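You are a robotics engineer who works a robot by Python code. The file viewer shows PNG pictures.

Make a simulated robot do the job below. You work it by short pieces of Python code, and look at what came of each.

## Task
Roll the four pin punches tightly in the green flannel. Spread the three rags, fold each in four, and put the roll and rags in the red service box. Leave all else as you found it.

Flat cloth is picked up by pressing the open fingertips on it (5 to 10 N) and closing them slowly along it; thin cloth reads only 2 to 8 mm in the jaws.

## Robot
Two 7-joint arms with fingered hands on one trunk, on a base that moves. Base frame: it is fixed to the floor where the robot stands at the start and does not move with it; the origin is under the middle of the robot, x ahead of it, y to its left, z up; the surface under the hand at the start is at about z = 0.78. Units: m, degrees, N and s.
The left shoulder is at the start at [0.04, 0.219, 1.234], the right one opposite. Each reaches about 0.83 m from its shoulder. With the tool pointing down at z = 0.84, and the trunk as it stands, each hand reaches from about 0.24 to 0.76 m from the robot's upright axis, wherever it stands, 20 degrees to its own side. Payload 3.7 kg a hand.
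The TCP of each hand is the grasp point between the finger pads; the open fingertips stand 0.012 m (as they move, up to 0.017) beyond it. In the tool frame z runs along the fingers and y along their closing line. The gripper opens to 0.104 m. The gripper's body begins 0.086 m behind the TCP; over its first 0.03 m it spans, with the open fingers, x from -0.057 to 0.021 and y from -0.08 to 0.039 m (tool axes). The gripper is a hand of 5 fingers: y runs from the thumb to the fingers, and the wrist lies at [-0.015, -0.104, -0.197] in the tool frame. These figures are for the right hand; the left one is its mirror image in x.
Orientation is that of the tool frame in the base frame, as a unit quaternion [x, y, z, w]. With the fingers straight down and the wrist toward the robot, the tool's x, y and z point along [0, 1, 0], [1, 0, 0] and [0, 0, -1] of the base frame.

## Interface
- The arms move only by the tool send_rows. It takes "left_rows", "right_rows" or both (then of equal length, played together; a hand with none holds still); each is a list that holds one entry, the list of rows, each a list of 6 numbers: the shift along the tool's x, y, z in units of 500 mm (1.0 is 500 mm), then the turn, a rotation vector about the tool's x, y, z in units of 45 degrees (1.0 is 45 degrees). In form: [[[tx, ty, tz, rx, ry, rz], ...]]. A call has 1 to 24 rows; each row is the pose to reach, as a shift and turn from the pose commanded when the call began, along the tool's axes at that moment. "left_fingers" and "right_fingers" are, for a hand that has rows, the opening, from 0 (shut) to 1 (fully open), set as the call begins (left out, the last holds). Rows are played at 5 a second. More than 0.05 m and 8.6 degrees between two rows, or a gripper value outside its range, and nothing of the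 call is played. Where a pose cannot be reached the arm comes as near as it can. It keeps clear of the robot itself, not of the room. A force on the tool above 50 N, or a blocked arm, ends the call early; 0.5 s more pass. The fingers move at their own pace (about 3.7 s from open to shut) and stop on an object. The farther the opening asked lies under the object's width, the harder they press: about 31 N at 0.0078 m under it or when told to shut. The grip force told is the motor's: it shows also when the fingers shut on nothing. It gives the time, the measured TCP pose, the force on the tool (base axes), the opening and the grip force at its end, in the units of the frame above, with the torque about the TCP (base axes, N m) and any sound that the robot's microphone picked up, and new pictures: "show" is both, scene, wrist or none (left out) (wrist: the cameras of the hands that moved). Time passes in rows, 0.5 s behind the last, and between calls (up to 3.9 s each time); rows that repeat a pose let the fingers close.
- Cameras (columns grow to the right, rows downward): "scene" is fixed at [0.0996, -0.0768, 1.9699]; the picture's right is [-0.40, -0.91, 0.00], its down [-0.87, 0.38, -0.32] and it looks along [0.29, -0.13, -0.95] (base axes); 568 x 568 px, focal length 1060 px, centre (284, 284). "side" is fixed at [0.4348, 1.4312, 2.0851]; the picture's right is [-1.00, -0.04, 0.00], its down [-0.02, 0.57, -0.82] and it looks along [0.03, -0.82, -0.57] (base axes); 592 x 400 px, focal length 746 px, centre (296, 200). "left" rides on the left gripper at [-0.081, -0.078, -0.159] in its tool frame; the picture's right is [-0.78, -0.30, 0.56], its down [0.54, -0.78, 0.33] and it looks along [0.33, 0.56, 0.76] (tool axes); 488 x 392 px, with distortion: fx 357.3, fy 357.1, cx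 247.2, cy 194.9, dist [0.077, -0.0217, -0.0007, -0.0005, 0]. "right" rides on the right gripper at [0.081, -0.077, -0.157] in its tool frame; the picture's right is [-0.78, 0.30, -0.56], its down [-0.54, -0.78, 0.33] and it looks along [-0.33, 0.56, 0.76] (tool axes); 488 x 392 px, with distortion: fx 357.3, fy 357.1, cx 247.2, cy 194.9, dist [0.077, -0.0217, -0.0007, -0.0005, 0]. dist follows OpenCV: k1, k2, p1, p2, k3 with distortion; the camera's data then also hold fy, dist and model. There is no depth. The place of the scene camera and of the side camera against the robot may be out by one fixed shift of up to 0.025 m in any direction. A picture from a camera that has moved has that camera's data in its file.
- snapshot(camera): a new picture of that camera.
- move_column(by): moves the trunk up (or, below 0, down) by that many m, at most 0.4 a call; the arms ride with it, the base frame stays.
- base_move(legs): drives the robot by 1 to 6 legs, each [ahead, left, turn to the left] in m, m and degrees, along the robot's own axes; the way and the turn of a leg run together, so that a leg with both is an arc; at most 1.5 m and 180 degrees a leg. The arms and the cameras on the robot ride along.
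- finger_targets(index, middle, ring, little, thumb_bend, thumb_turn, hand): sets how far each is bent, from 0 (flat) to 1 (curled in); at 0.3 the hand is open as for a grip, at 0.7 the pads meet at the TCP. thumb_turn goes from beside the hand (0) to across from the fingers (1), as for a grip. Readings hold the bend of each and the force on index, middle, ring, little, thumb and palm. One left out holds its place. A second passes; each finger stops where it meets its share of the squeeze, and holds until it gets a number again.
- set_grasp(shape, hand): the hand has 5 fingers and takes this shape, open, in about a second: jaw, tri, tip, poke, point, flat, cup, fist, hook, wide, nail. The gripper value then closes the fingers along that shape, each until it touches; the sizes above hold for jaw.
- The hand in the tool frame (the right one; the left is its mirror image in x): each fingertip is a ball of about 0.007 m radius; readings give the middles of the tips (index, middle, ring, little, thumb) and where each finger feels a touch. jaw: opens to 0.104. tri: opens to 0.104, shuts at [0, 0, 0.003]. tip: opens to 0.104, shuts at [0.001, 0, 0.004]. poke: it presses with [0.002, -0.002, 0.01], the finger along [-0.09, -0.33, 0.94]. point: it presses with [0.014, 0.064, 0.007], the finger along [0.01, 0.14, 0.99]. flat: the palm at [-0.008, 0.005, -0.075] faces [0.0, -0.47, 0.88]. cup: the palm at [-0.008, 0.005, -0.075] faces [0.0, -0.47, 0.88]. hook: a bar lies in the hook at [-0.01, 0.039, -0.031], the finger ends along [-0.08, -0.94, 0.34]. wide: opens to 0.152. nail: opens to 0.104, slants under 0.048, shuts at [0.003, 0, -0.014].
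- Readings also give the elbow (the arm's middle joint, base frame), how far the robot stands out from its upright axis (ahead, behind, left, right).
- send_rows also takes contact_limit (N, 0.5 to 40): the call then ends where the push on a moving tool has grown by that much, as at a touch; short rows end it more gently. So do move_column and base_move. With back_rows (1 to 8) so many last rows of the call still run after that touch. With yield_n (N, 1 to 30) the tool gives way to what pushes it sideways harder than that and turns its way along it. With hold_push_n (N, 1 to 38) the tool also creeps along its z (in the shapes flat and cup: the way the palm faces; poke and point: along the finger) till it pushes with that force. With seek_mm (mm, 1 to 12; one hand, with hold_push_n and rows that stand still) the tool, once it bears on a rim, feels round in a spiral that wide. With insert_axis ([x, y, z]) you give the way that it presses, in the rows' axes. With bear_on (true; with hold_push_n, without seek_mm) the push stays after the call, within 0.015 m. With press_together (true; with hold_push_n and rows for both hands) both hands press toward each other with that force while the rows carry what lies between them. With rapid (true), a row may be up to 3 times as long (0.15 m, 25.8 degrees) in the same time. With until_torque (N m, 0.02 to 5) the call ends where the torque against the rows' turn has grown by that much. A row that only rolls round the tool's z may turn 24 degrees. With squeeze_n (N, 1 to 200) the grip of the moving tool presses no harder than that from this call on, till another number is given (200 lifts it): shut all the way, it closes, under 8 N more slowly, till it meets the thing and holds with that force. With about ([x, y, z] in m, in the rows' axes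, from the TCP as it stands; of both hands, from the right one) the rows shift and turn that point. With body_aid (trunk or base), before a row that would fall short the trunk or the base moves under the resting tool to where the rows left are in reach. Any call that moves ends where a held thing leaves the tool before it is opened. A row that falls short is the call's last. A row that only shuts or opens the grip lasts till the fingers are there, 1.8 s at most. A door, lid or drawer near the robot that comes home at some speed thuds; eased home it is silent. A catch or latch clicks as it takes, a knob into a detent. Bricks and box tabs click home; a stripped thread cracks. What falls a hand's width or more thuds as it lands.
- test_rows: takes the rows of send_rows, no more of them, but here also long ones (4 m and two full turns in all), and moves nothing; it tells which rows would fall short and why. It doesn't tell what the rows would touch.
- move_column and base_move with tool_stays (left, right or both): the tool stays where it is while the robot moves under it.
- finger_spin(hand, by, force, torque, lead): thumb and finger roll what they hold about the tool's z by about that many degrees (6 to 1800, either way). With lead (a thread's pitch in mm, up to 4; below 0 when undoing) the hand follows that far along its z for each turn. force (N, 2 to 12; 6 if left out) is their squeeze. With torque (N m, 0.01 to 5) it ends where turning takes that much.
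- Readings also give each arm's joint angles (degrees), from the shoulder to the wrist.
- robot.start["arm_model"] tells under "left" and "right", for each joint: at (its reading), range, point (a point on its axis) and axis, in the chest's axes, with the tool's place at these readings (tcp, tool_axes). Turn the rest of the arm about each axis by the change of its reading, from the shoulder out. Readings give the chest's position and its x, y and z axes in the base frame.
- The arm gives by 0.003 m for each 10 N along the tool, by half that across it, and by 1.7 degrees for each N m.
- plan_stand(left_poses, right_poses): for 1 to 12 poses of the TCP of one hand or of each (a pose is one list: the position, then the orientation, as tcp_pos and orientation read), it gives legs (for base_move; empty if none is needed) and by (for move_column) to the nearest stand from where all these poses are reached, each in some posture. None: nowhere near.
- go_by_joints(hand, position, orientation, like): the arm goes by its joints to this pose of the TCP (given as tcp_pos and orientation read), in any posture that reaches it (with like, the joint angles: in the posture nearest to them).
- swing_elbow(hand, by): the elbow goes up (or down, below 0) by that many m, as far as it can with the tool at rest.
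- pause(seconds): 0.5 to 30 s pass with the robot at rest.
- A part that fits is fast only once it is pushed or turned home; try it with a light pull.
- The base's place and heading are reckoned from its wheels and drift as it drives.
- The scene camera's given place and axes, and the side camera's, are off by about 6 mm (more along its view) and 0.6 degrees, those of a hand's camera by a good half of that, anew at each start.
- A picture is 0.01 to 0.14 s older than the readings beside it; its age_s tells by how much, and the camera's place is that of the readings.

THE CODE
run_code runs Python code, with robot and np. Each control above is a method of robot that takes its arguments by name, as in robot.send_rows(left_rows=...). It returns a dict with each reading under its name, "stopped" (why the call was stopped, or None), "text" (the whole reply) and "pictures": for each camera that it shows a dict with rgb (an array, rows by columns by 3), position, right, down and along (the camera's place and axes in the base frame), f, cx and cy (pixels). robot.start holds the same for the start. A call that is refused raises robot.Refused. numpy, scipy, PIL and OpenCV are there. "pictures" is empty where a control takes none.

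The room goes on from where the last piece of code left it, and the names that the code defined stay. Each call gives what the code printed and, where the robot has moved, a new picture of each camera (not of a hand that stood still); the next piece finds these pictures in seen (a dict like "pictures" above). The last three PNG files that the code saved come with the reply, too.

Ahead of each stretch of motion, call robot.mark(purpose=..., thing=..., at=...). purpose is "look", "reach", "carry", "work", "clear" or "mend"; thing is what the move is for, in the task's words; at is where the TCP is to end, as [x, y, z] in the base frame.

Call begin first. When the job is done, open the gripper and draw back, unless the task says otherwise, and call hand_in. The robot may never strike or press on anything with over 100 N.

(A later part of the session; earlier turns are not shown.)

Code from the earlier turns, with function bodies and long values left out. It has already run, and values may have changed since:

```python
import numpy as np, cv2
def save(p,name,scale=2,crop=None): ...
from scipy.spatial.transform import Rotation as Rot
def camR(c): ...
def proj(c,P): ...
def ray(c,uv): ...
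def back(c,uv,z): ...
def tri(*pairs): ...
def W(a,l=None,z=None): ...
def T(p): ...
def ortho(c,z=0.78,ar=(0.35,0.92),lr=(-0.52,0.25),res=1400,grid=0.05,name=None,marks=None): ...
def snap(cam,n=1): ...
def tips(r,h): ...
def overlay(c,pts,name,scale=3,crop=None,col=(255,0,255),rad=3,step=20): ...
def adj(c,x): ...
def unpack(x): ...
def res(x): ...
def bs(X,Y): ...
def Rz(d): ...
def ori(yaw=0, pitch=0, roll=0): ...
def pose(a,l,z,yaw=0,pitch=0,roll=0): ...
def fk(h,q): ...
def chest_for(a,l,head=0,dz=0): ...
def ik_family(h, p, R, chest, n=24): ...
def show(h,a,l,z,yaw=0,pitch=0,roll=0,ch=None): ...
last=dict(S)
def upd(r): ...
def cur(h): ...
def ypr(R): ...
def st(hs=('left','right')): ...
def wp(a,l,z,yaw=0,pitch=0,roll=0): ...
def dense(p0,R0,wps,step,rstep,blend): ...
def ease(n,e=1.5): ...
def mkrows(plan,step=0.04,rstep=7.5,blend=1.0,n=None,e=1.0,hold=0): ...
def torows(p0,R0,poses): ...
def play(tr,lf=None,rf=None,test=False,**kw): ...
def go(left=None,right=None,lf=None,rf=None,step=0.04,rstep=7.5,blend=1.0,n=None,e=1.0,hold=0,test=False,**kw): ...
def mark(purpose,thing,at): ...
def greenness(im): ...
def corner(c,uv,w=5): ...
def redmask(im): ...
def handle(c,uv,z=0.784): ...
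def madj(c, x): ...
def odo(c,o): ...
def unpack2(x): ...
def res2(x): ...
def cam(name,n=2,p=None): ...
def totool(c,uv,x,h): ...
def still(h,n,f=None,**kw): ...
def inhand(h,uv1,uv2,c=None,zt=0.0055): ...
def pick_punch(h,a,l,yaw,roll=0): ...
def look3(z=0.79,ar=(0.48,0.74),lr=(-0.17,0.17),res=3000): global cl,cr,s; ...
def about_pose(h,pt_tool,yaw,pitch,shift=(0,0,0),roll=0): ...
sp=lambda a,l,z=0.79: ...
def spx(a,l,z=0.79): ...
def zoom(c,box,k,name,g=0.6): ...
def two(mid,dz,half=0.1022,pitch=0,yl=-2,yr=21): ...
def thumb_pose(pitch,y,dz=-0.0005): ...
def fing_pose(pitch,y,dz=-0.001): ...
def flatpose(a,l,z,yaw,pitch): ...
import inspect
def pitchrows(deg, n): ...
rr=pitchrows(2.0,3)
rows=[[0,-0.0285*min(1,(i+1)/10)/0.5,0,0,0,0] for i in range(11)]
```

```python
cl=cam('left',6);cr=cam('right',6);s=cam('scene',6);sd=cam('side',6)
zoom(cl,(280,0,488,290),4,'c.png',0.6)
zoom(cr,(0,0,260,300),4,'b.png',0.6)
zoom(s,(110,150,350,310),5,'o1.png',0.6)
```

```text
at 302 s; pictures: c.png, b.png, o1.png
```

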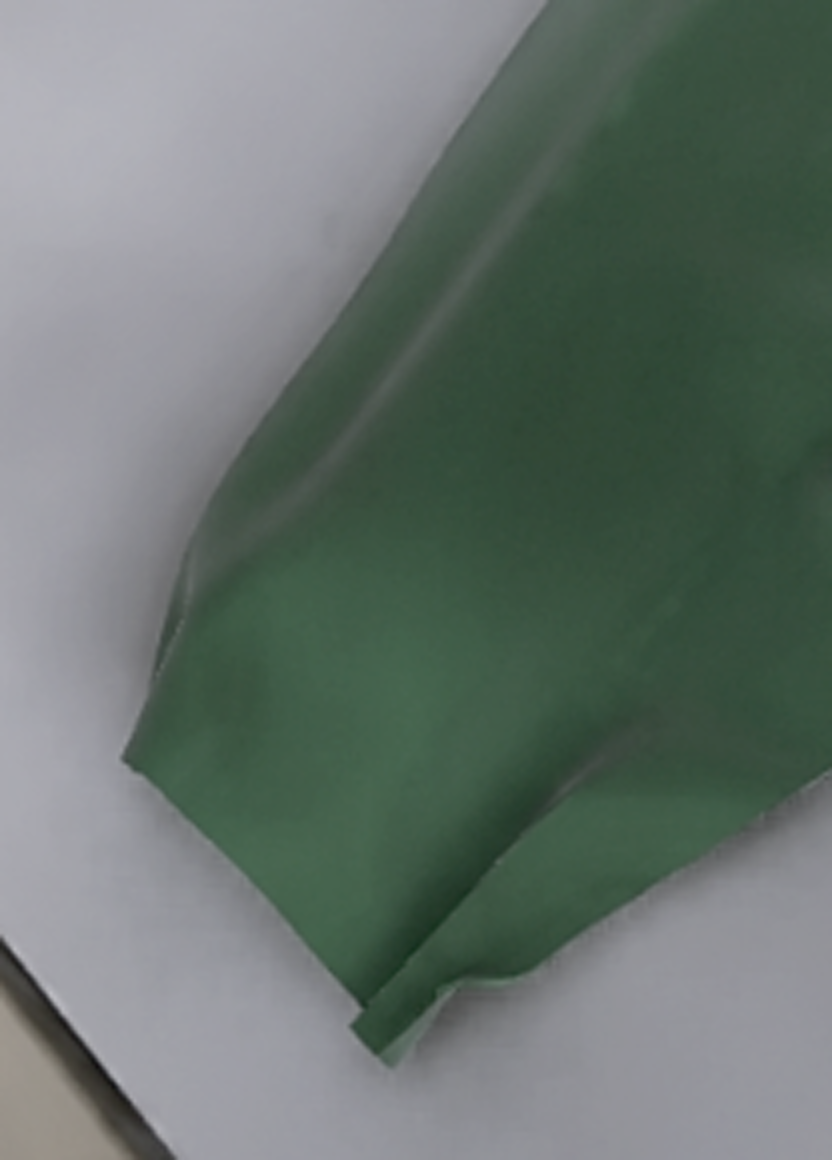

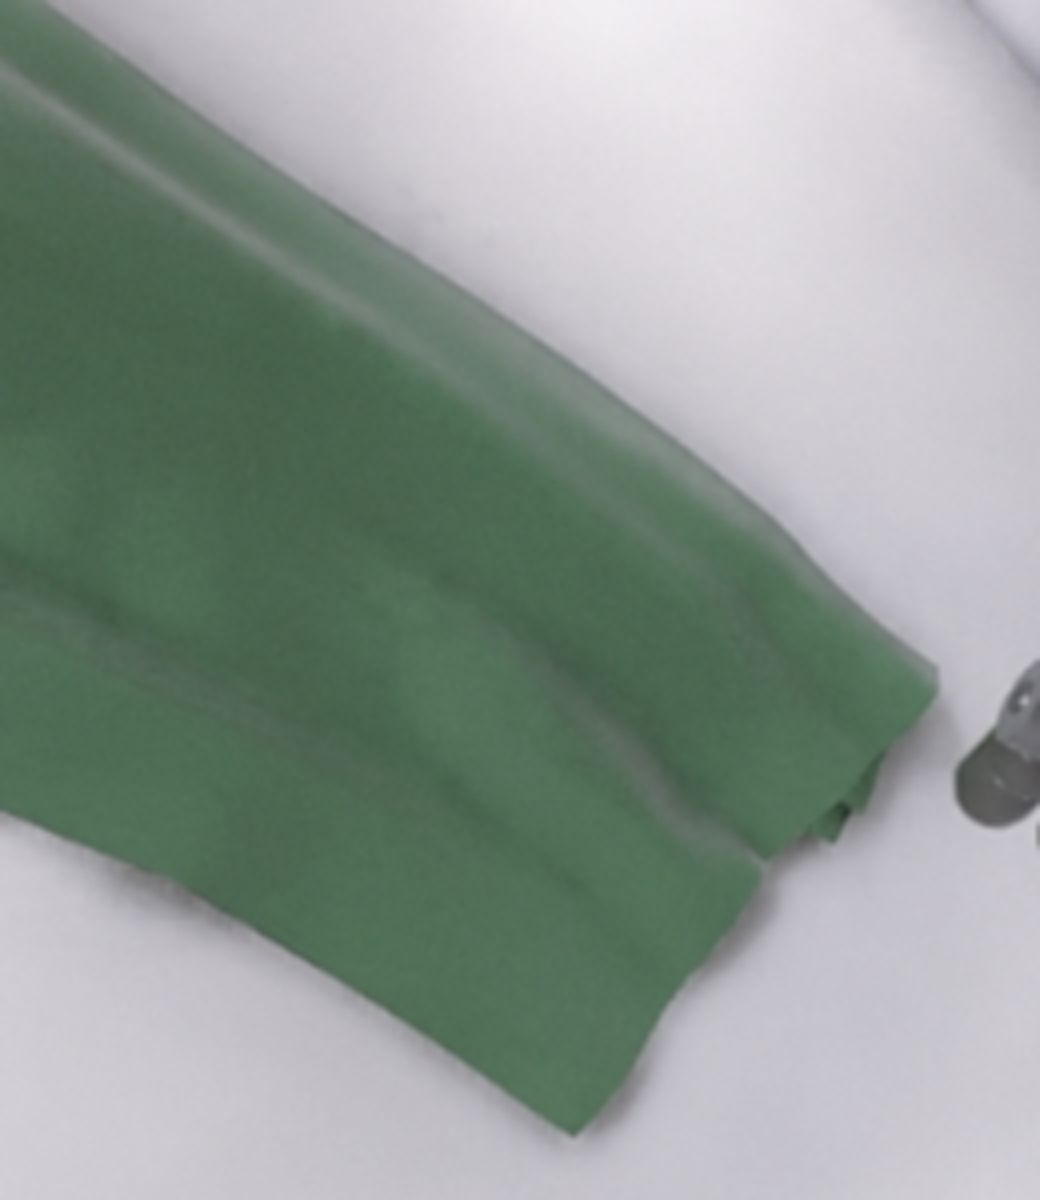

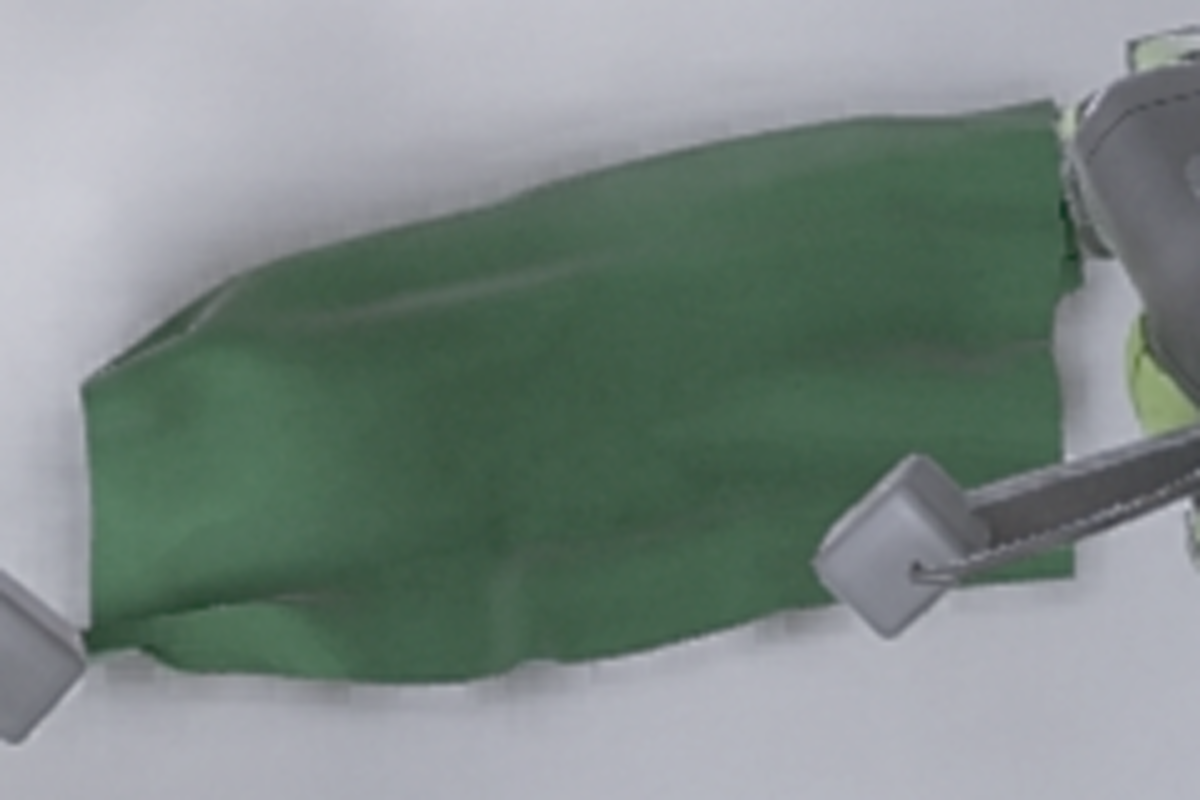

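```python
def U(box,k,p): return (box[0]+(p[0]+0.5)/k-0.5,box[1]+(p[1]+0.5)/k-0.5)
bl=(280,0);br=(0,0);bs=(110,150)
for z in (0.795,0.80,0.805,0.81,0.815):
    print(z,'L',[np.round(T(back(cl,U(bl,4,p),z))[:2],3) for p in ((290,500),(420,345),(560,160))],'S',[np.round(T(back(s,U(bs,5,p),z))[:2],3) for p in ((330,317),(480,288),(600,265))],'R',[np.round(T(back(cr,U(br,4,p),z))[:2],3) for p in ((0,70),(200,215),(400,360))])
for z in (0.785,0.79,0.795,0.80):
    print(z,'L',[np.round(T(back(cl,U(bl,4,p),z))[:2],3) for p in ((215,490),(370,270),(545,5))],'S',[np.round(T(back(s,U(bs,5,p),z))[:2],3) for p in ((270,262),(490,205),(700,145))],'R',[np.round(T(back(cr,U(br,4,p),z))[:2],3) for p in ((45,2),(300,185),(600,375))])
print({h:[ (j['range']) for j in robot.start['arm_model'][h]['joints']] if 'joints' in robot.start['arm_model'][h] else robot.start['arm_model'][h] for h in ('right',)})
```

```text
0.795 L [array([0.62, 0.06]), array([0.623, 0.026]), array([ 0.629, -0.011])] S [array([0.62 , 0.058]), array([0.625, 0.022]), array([ 0.629, -0.007])] R [array([0.618, 0.051]), array([0.622, 0.021]), array([ 0.627, -0.013])]
0.8 L [array([0.617, 0.061]), array([0.62 , 0.028]), array([ 0.625, -0.008])] S [array([0.618, 0.057]), array([0.623, 0.022]), array([ 0.627, -0.007])] R [array([0.615, 0.048]), array([0.619, 0.019]), array([ 0.623, -0.014])]
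0.805 L [array([0.613, 0.061]), array([0.616, 0.029]), array([ 0.622, -0.006])] S [array([0.616, 0.057]), array([0.621, 0.021]), array([ 0.625, -0.007])] R [array([0.611, 0.045]), array([0.615, 0.017]), array([ 0.62 , -0.015])]
0.81 L [array([0.61 , 0.062]), array([0.613, 0.031]), array([ 0.618, -0.004])] S [array([0.613, 0.056]), array([0.619, 0.021]), array([ 0.623, -0.007])] R [array([0.608, 0.042]), array([0.612, 0.015]), array([ 0.616, -0.017])]
0.815 L [array([0.606, 0.063]), array([0.609, 0.032]), array([ 0.614, -0.001])] S [array([0.611, 0.056]), array([0.616, 0.021]), array([ 0.62 , -0.008])] R [array([0.605, 0.04 ]), array([0.608, 0.012]), array([ 0.612, -0.018])]
0.785 L [array([0.642, 0.065]), array([0.651, 0.016]), array([ 0.664, -0.039])] S [array([0.639, 0.072]), array([0.651, 0.019]), array([ 0.663, -0.032])] R [array([0.641, 0.063]), array([0.648, 0.022]), array([ 0.663, -0.033])]
0.79 L [array([0.638, 0.065]), array([0.647, 0.017]), array([ 0.66 , -0.036])] S [array([0.637, 0.072]), array([0.649, 0.019]), array([ 0.661, -0.032])] R [array([0.637, 0.06 ]), array([0.644, 0.02 ]), array([ 0.659, -0.033])]
0.795 L [array([0.634, 0.066]), array([0.643, 0.019]), array([ 0.655, -0.034])] S [array([0.635, 0.071]), array([0.646, 0.019]), array([ 0.659, -0.032])] R [array([0.633, 0.057]), array([0.64 , 0.018]), array([ 0.654, -0.034])]
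0.8 L [array([0.631, 0.067]), array([0.639, 0.021]), array([ 0.651, -0.031])] S [array([0.633, 0.071]), array([0.644, 0.018]), array([ 0.656, -0.032])] R [array([0.63 , 0.054]), array([0.636, 0.015]), array([ 0.65 , -0.035])]
{'right': {'at': [-5.72, 36.71, 25.92, 134.08, 44.41, -96.41, 9.58], 'range': [[-66.0, 170.0], [-23.0, 147.0], [-147.0, 147.0], [2.0, 144.0], [-164.0, 164.0], [-115.0, 115.0], [-172.0, 172.0]], 'point': [[0.0375, -0.1486, 0.0009], [0.0375, -0.2171, 0.001], [0.0301, -0.2741, -0.0748], [0.0311, -0.4141, -0.2483], [0.1098, -0.4121, -0.1938], [0.2523, -0.3793, -0.0587], [0.2854, -0.3791, -0.1026]], 'axis': [[0.0, -1.0, 0.0016], [-0.9952, 0.0002, 0.0976], [-0.0782, -0.599, -0.7969], [-0.3826, -0.7201, 0.5788], [0.7157, 0.1651, 0.6786], [0.1355, -0.986, 0.097], [0.6009, 0.0039, -0.7993]], 'slides': [False, False, False, False, False, False, False], 'tcp': [0.3565, -0.3634, -0.256], 'tool_axes': [[-0.0025, 1.0, 0.0031], [1.0, 0.0025, -0.0012], [-0.0012, 0.0031, -1.0]]}}
at 302 s; pictures: none, as the robot has not moved
```

```python
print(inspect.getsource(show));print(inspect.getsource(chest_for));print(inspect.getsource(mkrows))
print(np.round(last['right_fingertips'],4),last['right_opening'] if 'right_opening' in last else [k for k in last if k.startswith('right')])
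def vcam(h,pose):
    p,R=pose;c=cam(h,1) if False else dict(cl if h=='left' else cr)
    return c
CAMT={}
for h,c in (('left',cl),('right',cr)):
    p,R=cur(h);CAMT[h]=(R.T@(np.array(c['position'])-p),[R.T@np.array(c[k]) for k in ('right','down','along')])
def vcam(h,pose):
    p,R=pose;c=dict(cl if h=='left' else cr);o,ax=CAMT[h]
    c['position']=p+R@o
    for k,v in zip(('right','down','along'),ax): c[k]=R@v
    return c
P=np.array([W(0.58,0.117,0.785),W(0.626,0.018,0.79),W(0.626,0.018,0.87),W(0.74,0.0,0.79),W(0.72,0.115,0.785),W(0.54,0.02,0.78)])
for pose in ((0.62,0.24,0.88,-60,25),(0.64,0.24,0.88,-70,25),(0.62,0.24,0.87,-50,25),(0.66,0.23,0.87,-75,30)):
    c=vcam('left',wp(*pose));print(pose,np.round(T(c['position']),3),np.round(proj(c,P)).tolist())
    show('left',*pose,0)
```

```text
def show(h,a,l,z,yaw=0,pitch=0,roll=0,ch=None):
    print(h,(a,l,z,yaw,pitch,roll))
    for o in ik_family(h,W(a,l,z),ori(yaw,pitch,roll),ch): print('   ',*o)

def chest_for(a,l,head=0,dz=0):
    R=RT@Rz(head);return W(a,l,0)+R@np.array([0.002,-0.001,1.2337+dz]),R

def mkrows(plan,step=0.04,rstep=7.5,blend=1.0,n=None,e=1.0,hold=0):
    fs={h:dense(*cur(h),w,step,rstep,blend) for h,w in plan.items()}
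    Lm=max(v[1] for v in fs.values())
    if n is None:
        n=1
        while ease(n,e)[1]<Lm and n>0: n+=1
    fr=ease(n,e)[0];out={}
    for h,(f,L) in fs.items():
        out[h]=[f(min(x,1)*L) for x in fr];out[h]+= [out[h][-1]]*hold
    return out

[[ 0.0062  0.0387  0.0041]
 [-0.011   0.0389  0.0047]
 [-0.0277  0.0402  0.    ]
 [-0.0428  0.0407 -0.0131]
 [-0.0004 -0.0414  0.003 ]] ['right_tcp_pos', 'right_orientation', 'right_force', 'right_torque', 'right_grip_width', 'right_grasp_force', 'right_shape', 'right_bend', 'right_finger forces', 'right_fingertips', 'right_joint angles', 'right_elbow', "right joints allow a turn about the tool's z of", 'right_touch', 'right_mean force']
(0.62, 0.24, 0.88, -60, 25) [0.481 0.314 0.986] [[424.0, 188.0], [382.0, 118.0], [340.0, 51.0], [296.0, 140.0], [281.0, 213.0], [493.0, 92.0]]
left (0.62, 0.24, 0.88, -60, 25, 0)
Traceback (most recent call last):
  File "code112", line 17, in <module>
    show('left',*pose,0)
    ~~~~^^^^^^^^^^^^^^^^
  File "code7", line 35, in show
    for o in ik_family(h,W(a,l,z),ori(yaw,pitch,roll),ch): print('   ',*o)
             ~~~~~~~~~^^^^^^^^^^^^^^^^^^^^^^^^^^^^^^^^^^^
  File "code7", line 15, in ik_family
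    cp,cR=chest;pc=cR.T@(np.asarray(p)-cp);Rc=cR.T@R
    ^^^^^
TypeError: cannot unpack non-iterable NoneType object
at 302 s; pictures: none, as the robot has not moved
```

```python
CH=chest_for(0.129,0.068,0,-0.05)
print([k for k in last if not k.startswith(('right','left'))])
for pose in ((0.62,0.24,0.88,-60,25),(0.60,0.24,0.88,-45,20),(0.62,0.24,0.87,-50,25)):
    c=vcam('left',wp(*pose));print(pose,np.round(T(c['position']),3),np.round(proj(c,P)).tolist())
    show('left',*pose,0,CH)
for pose in ((0.626,0.018,0.79,11,0),(0.74,0.0,0.87,0,0),(0.70,0.0,0.80,0,-30),(0.70,0.0,0.80,0,-45),(0.66,0.0,0.80,0,-45)):
    show('right',*pose,0,CH)
```

```text
['stopped', 'text', 'clock', 'trunk travel left (down, up)', 'robot x, y, heading', 'stands out', 'chest position', 'chest axes', 'pictures', 'arm_model', 'stopped in row 8 (right hand)', 'stopped in row 9 (left hand)', 'stopped in row 4 (left hand)', 'stopped in row 7 (left hand)', 'stopped in row 5 (left hand)', 'stopped in row 6 (right hand)', 'stopped in row 13 (right hand)', 'stopped in row 9 (right hand)', 'stopped in row 4 (right hand)', 'stopped in row 8 (left hand)', 'stopped in row 3 (right hand)']
(0.62, 0.24, 0.88, -60, 25) [0.481 0.314 0.986] [[424.0, 188.0], [382.0, 118.0], [340.0, 51.0], [296.0, 140.0], [281.0, 213.0], [493.0, 92.0]]
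left (0.62, 0.24, 0.88, -60, 25, 0)
    0 [ 19.   6.  16.  99.  59. -93. -59.] [0.289 0.324 0.892] [0.544 0.402 1.015]
    15 [ 17.  16.   6.  99.  68. -82. -54.] [0.275 0.379 0.899] [0.544 0.402 1.015]
    30 [ 16.  27.  -4.  99.  77. -71. -50.] [0.268 0.432 0.919] [0.544 0.402 1.015]
    45 [ 19.  38. -16.  99.  85. -59. -48.] [0.268 0.479 0.951] [0.544 0.402 1.015]
    60 [ 25.  48. -30.  99.  95. -47. -48.] [0.275 0.518 0.992] [0.544 0.402 1.015]
    75 [ 36.  57. -49.  99. 106. -36. -51.] [0.289 0.545 1.041] [0.544 0.402 1.015]
    90 [ 55.  62. -76.  99. 124. -25. -61.] [0.308 0.558 1.092] [0.544 0.402 1.015]
(0.6, 0.24, 0.88, -45, 20) [0.454 0.268 0.997] [[430.0, 183.0], [413.0, 88.0], [374.0, 11.0], [322.0, 95.0], [292.0, 177.0], [541.0, 77.0]]
left (0.6, 0.24, 0.88, -45, 20, 0)
    0 [ 11.   3.  13. 113.  46. -88. -44.] [0.25  0.308 0.877] [0.494 0.368 1.03 ]
    15 [  9.  15.   5. 113.  52. -78. -36.] [0.238 0.37  0.885] [0.494 0.368 1.03 ]
    30 [  9.  27.  -4. 113.  57. -67. -28.] [0.234 0.429 0.907] [0.494 0.368 1.03 ]
    45 [ 11.  39. -14. 113.  61. -56. -21.] [0.238 0.482 0.942] [0.494 0.368 1.03 ]
    60 [ 17.  50. -27. 113.  64. -44. -13.] [0.249 0.525 0.988] [0.494 0.368 1.03 ]
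    75 [ 30.  60. -47. 113.  64. -33.  -4.] [0.267 0.554 1.041] [0.494 0.368 1.03 ]
    90 [ 53.  66. -76. 113.  60. -21.   9.] [0.291 0.569 1.098] [0.494 0.368 1.03 ]
(0.62, 0.24, 0.87, -50, 25) [0.471 0.288 0.976] [[449.0, 183.0], [420.0, 96.0], [377.0, 18.0], [324.0, 113.0], [298.0, 191.0], [553.0, 74.0]]
left (0.62, 0.24, 0.87, -50, 25, 0)
    0 [ 13.   4.  15. 105.  54. -85. -53.] [0.261 0.314 0.881] [0.517 0.386 1.005]
    15 [ 11.  15.   6. 105.  61. -74. -47.] [0.248 0.372 0.888] [0.517 0.386 1.005]
    30 [ 11.  26.  -4. 105.  68. -63. -41.] [0.243 0.428 0.908] [0.517 0.386 1.005]
    45 [ 13.  38. -15. 105.  74. -52. -36.] [0.246 0.478 0.941] [0.517 0.386 1.005]
    60 [ 19.  48. -28. 105.  80. -40. -32.] [0.256 0.519 0.984] [0.517 0.386 1.005]
    75 [ 31.  57. -47. 105.  86. -27. -29.] [0.273 0.547 1.033] [0.517 0.386 1.005]
    90 [ 51.  63. -75. 105.  95. -15. -30.] [0.297 0.562 1.086] [0.517 0.386 1.005]
right (0.626, 0.018, 0.79, 11, 0, 0)
    0 [ 15.  -6. -20.  98.  -6. -78.   9.] [ 0.268 -0.113  0.885] [ 0.526 -0.017  0.987]
    15 [ 19.   4. -30.  98.   1. -78.  21.] [ 0.291 -0.164  0.892] [ 0.526 -0.017  0.987]
    30 [ 26.  13. -41.  98.   8. -77.  33.] [ 0.319 -0.21   0.911] [ 0.526 -0.017  0.987]
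    45 [ 34.  20. -54.  98.  14. -75.  45.] [ 0.349 -0.246  0.942] [ 0.526 -0.017  0.987]
    60 [ 45.  26. -68.  98.  20. -71.  56.] [ 0.381 -0.271  0.982] [ 0.526 -0.017  0.987]
    75 [ 57.  28. -84.  98.  26. -67.  68.] [ 0.411 -0.283  1.028] [ 0.526 -0.017  0.987]
    90 [  69.   28. -100.   98.   30.  -61.   79.] [ 0.438 -0.281  1.078] [ 0.526 -0.017  0.987]
right (0.74, 0.0, 0.87, 0, 0, 0)
    0 [ 38. -10. -13.  78. -10. -81.  15.] [ 0.376 -0.09   0.952] [ 0.636 -0.015  1.067]
    15 [ 41.  -2. -24.  78.   0. -82.  24.] [ 0.39  -0.133  0.958] [ 0.636 -0.015  1.067]
    30 [ 45.   6. -36.  78.  10. -81.  34.] [ 0.406 -0.173  0.975] [ 0.636 -0.015  1.067]
    45 [ 52.  13. -49.  78.  20. -79.  44.] [ 0.422 -0.206  1.002] [ 0.636 -0.015  1.067]
    60 [ 60.  18. -63.  78.  29. -75.  53.] [ 0.438 -0.23   1.037] [ 0.636 -0.015  1.067]
    75 [ 69.  21. -78.  78.  38. -69.  61.] [ 0.453 -0.244  1.078] [ 0.636 -0.015  1.067]
    90 [ 78.  21. -94.  78.  46. -63.  69.] [ 0.465 -0.247  1.122] [ 0.636 -0.015  1.067]
right (0.7, 0.0, 0.8, 0, -30, 0)
    0 [ 51. -11.  -9.  45.  -2. -90.  14.] [ 0.424 -0.086  1.007] [ 0.708 -0.015  1.023]
    15 [ 53.  -6. -22.  45.  12. -90.  20.] [ 0.431 -0.11   1.01 ] [ 0.708 -0.015  1.023]
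    30 [ 56.  -1. -36.  45.  26. -88.  25.] [ 0.439 -0.133  1.019] [ 0.708 -0.015  1.023]
    45 [ 59.   3. -50.  45.  39. -85.  30.] [ 0.448 -0.151  1.034] [ 0.708 -0.015  1.023]
    60 [ 64.   6. -65.  45.  52. -80.  35.] [ 0.458 -0.165  1.054] [ 0.708 -0.015  1.023]
    75 [ 69.   8. -79.  45.  66. -75.  38.] [ 0.466 -0.173  1.076] [ 0.708 -0.015  1.023]
    90 [ 75.   8. -94.  45.  79. -70.  40.] [ 0.474 -0.174  1.1  ] [ 0.708 -0.015  1.023]
right (0.7, 0.0, 0.8, 0, -45, 0)
right (0.66, 0.0, 0.8, 0, -45, 0)
    0 [ 58. -12.  -7.  31.   2. -97.  14.] [ 0.441 -0.084  1.036] [ 0.726 -0.015  1.013]
    15 [ 59.  -8. -22.  31.  17. -97.  18.] [ 0.446 -0.1    1.038] [ 0.726 -0.015  1.013]
    30 [ 60.  -5. -36.  31.  32. -95.  22.] [ 0.451 -0.114  1.044] [ 0.726 -0.015  1.013]
    45 [ 63.  -2. -50.  31.  46. -92.  25.] [ 0.457 -0.126  1.053] [ 0.726 -0.015  1.013]
    60 [ 66.   0. -65.  31.  61. -89.  27.] [ 0.463 -0.134  1.066] [ 0.726 -0.015  1.013]
    75 [ 70.   2. -79.  31.  75. -85.  29.] [ 0.468 -0.14   1.08 ] [ 0.726 -0.015  1.013]
    90 [ 74.   2. -94.  31.  89. -81.  30.] [ 0.473 -0.14   1.095] [ 0.726 -0.015  1.013]
at 302 s; pictures: none, as the robot has not moved
```

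```python
mark('reach','roll of punches in the green flannel',[0.626,0.018,0.83])
r=go(left=[wp(0.62,0.245,0.885,-55,25)],right=[wp(0.60,-0.05,0.85,11,0),wp(0.626,0.018,0.83,11,0)],rf=0.56)
st('left');st('right')
cl=cam('left',4);cr=cam('right',4);s=cam('scene',2)
zoom(cl,(230,0,488,300),4,'c.png',0.6);zoom(cr,(0,0,488,392),2,'b.png',0.6)
```

```text
left tcp [0.6205 0.2452 0.8848] ypr [-54.8  25.1  -0.1] F [-0.1  0.5 -0.1] w 0.0372 gf 0.0 ff [0.0, 0.1, 0.1, 0.1, 0.1, 0.1] elbow [0.301 0.564 1.103] q [57.2, 63.4, -79.4, 102.6, 116.6, -18.8, -50.7]
   t 305.4 stopped None
right tcp [0.6257 0.018  0.8297] ypr [11.1 -0.2 -0. ] F [ 0.1  0.4 -0.4] w 0.0575 gf 0.0 ff [0.0, 0.1, 0.1, 0.0, 0.1, 0.0] elbow [ 0.334 -0.214  0.923] q [29.2, 14.2, -40.9, 103.0, 10.7, -83.9, 33.4]
   t 305.4 stopped None
at 305 s; pictures: scene, right, left, side, c.png, b.png
```

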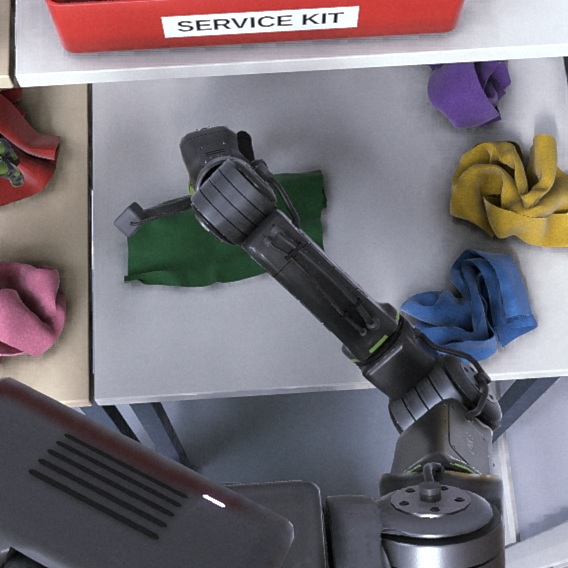

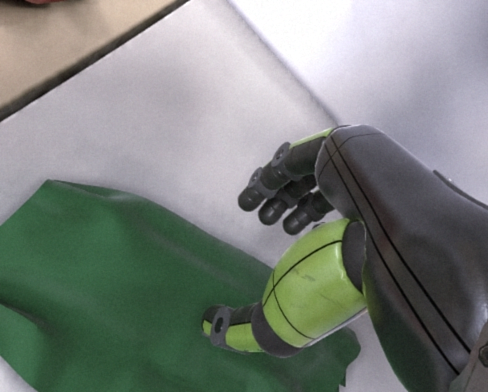

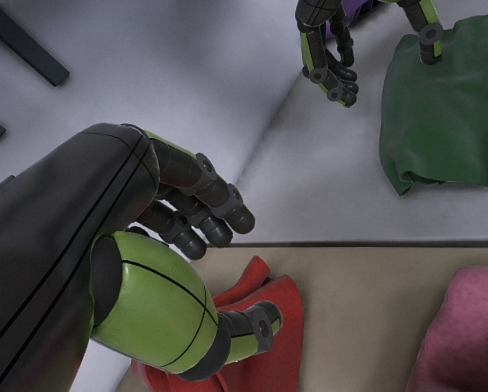

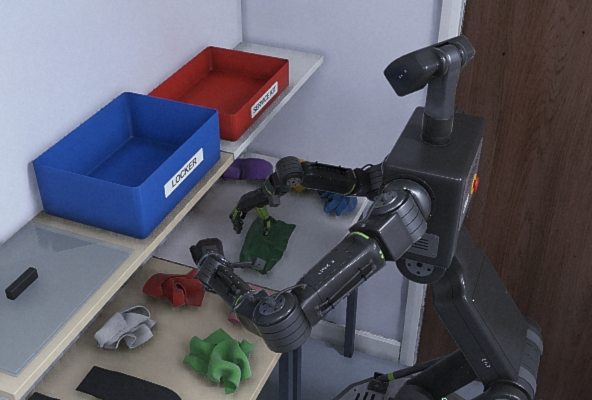

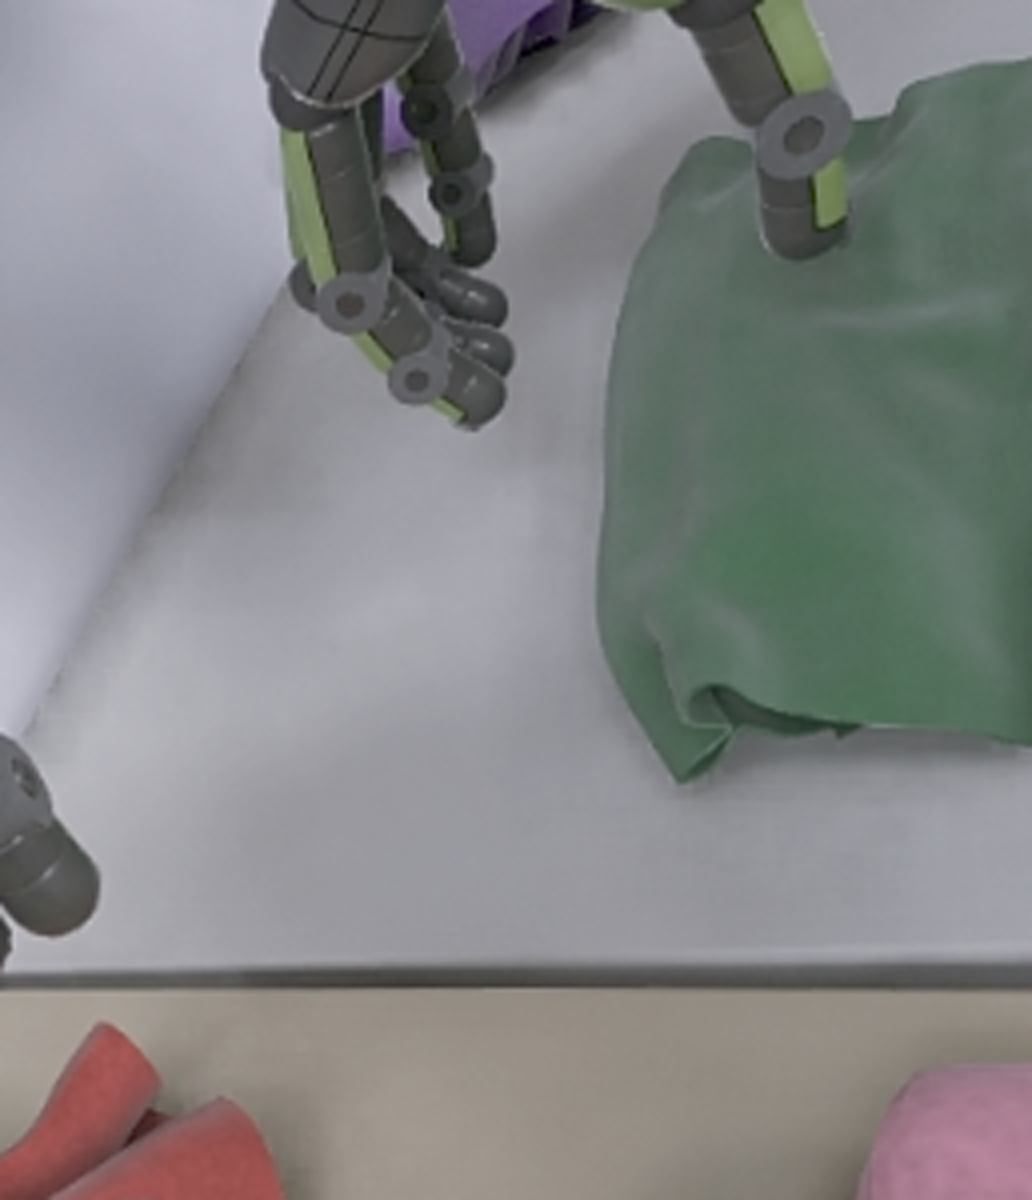

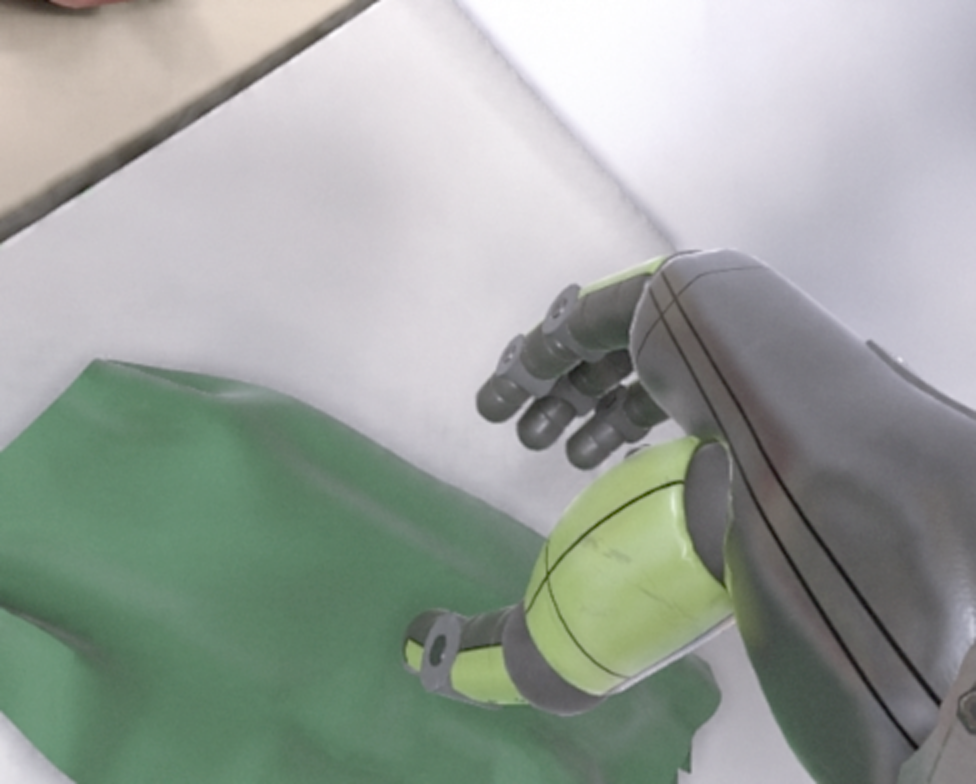

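```python
mark('reach','roll of punches in the green flannel',[0.628,0.018,0.79])
r=go(right=[wp(0.628,0.018,0.808,11,0)+(0.012,),wp(0.628,0.018,0.7885,11,0)+(0.004,)],contact_limit=2.5,e=0)
st('right')
cl=cam('left',4);cr=cam('right',4)
zoom(cl,(280,0,488,230),5,'c.png',0.6);zoom(cr,(0,80,380,392),3,'b.png',0.6)
```

```text
right tcp [0.6277 0.0181 0.7953] ypr [11.1 -0.3 -0. ] F [-0.4  0.3  0. ] w 0.058 gf 0.2 ff [0.0, 0.0, 0.1, 0.0, 0.1, 0.1] elbow [ 0.323 -0.213  0.916] q [26.9, 14.2, -41.7, 98.9, 9.0, -78.0, 33.4]
   t 307.7 stopped stopped in row 7 (right hand): the force on the tool changed by as much as was asked; the commanded pose now lies on the row's line, as far along as the tool got
at 308 s; pictures: scene, right, side, c.png, b.png
```

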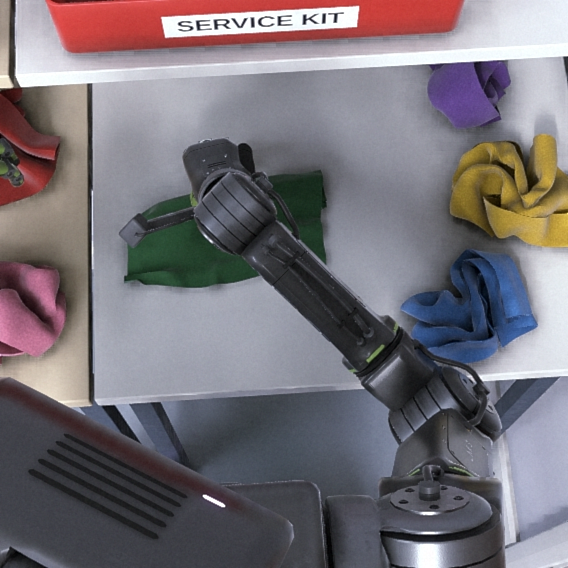

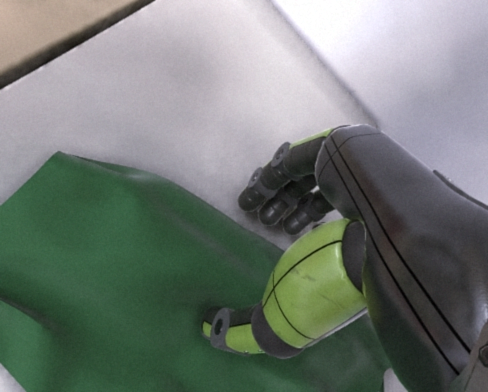

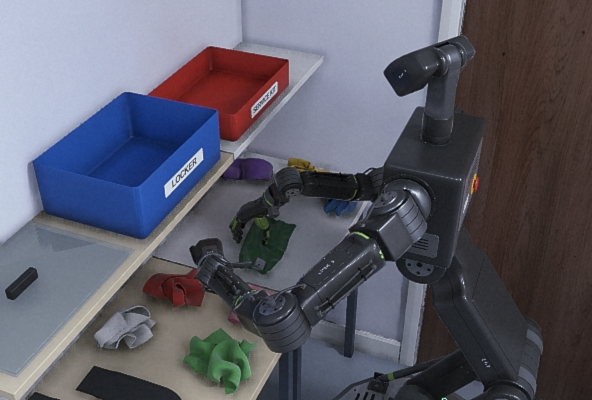

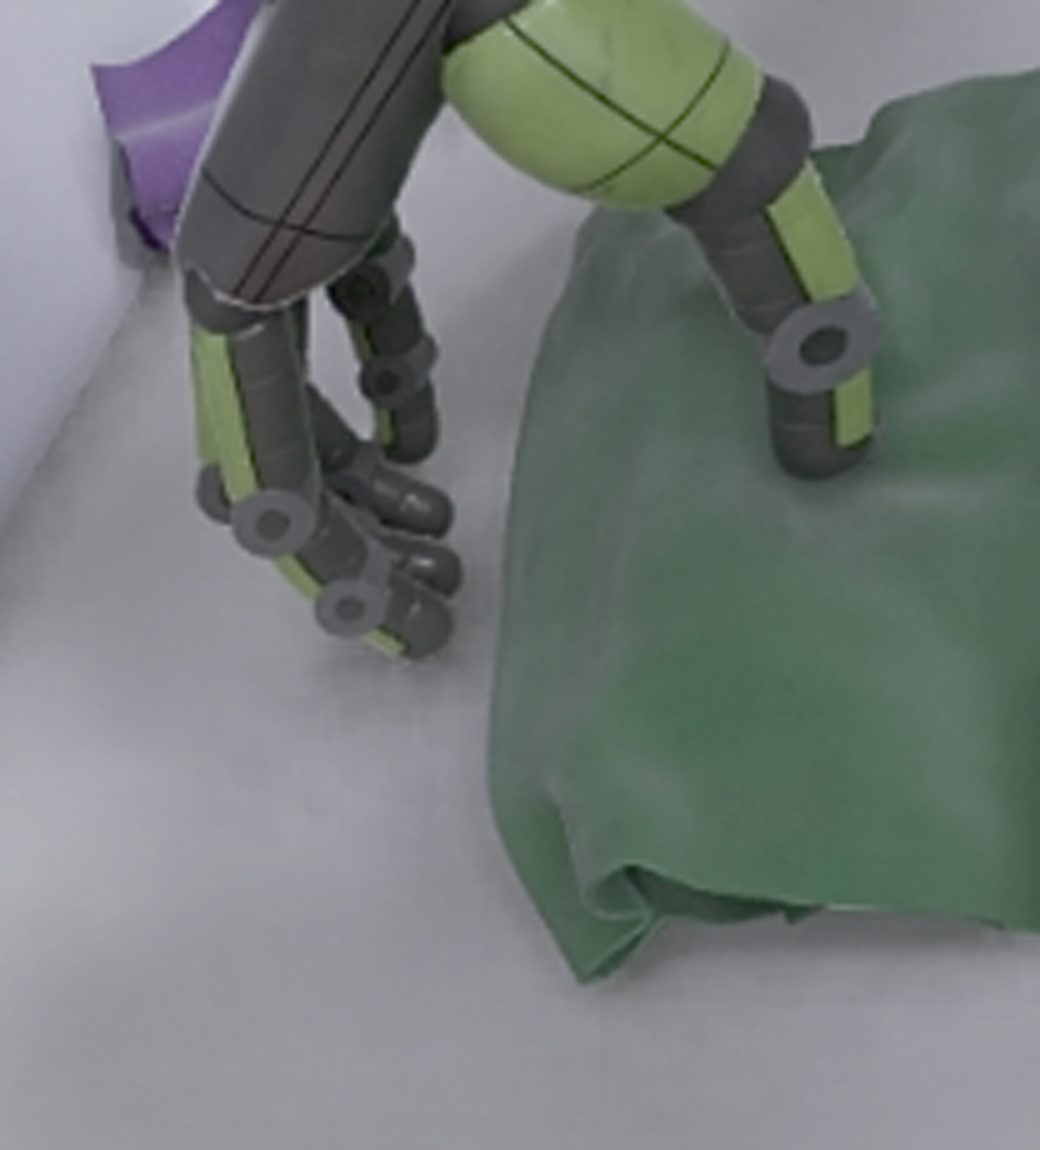

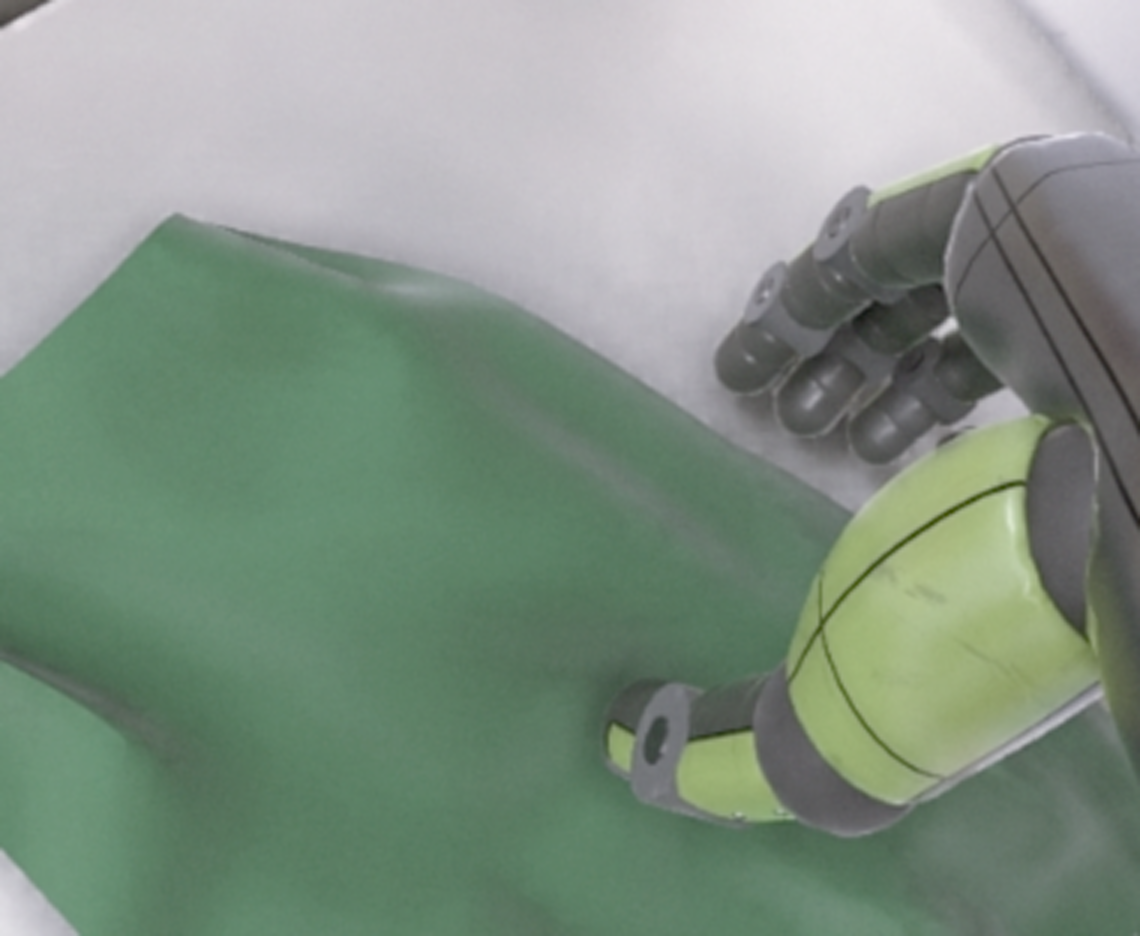

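```python
r=go(right=[wp(0.628,0.018,0.7885,11,0)+(0.002,)],contact_limit=3.5,e=0)
st('right');print(last['right_torque'],last['right_touch'])
cl=cam('left',4);cr=cam('right',4)
zoom(cl,(280,0,488,230),5,'c.png',0.6);zoom(cr,(0,80,380,392),3,'b.png',0.6)
```

```text
right tcp [0.6276 0.0181 0.7895] ypr [11.1  0.  -0.2] F [-1.3  0.3  1.8] w 0.058 gf 0.0 ff [0.1, 0.1, 0.1, 0.0, 0.0, 0.1] elbow [ 0.321 -0.214  0.915] q [26.4, 14.2, -41.9, 98.2, 8.3, -76.8, 33.5]
   t 309.0 stopped None
[-0.05, 0.08, -0.03] [None, None, None, None, [0.0029, -0.0468, 0.01]]
at 309 s; pictures: scene, right, side, c.png, b.png
```

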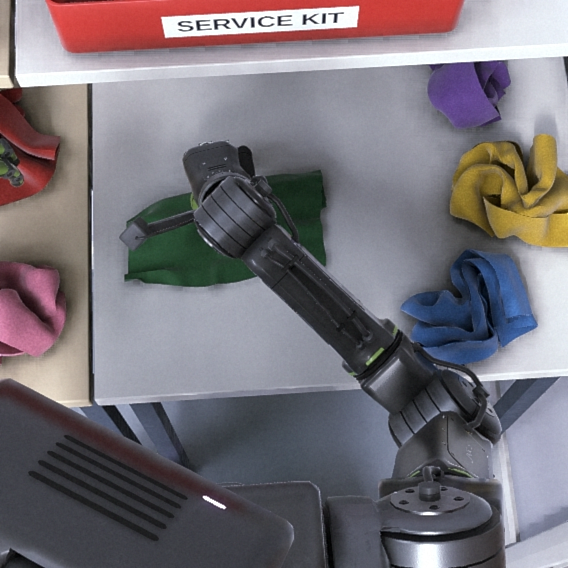

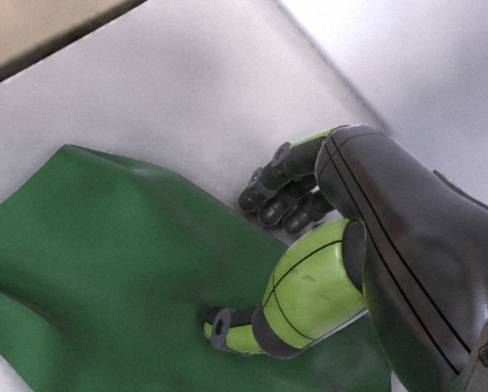

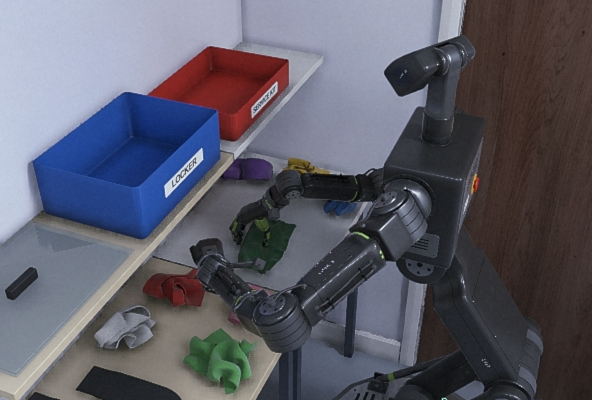

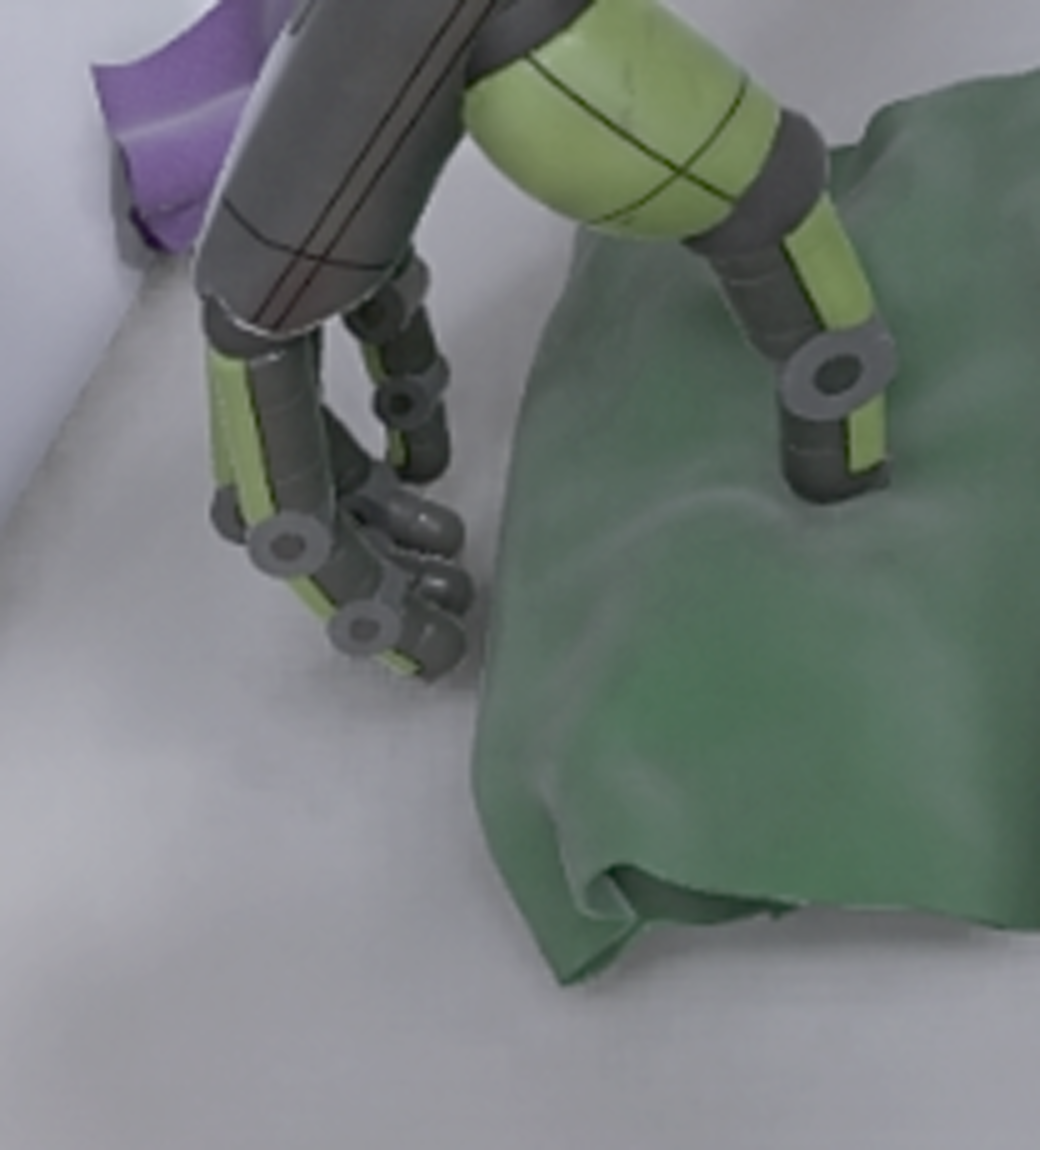

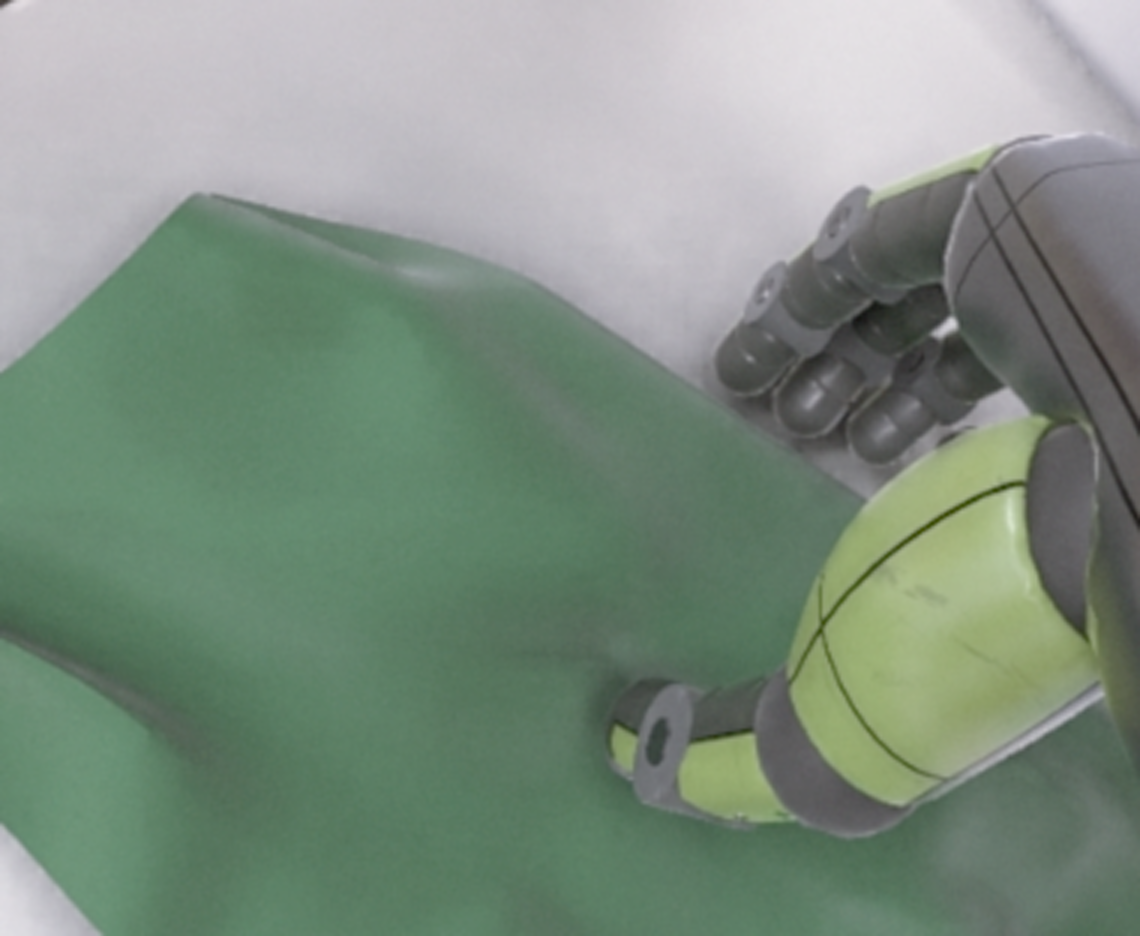

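```python
mark('work','roll of punches in the green flannel',[0.628,0.018,0.79])
r=still('right',7,0.0,squeeze_n=20)
st('right');print(last['right_torque'],last['right_touch'],np.round(last['right_fingertips'],4))
cl=cam('left',4);cr=cam('right',4)
zoom(cl,(280,0,488,230),5,'c.png',0.6);zoom(cr,(0,80,380,392),3,'b.png',0.6)
```

```text
right tcp [0.6296 0.0176 0.7931] ypr [11.   0.2  0.1] F [ 0.4 -0.3  7.2] w 0.0429 gf 4.4 ff [0.1, 0.2, 0.1, 0.0, 0.6, 0.0] elbow [ 0.322 -0.214  0.916] q [26.7, 14.2, -41.6, 98.3, 8.7, -76.9, 33.5]
   t 312.6 stopped None
[-0.03, 0.14, -0.01] [None, None, None, None, [0.0001, -0.0393, 0.0069]] [[ 0.0055  0.0178  0.0033]
 [-0.0118  0.0156  0.0044]
 [-0.0288  0.0118  0.0002]
 [-0.0426  0.0395 -0.0101]
 [ 0.0008 -0.0453  0.0025]]
at 313 s; pictures: scene, right, side, c.png, b.png
```

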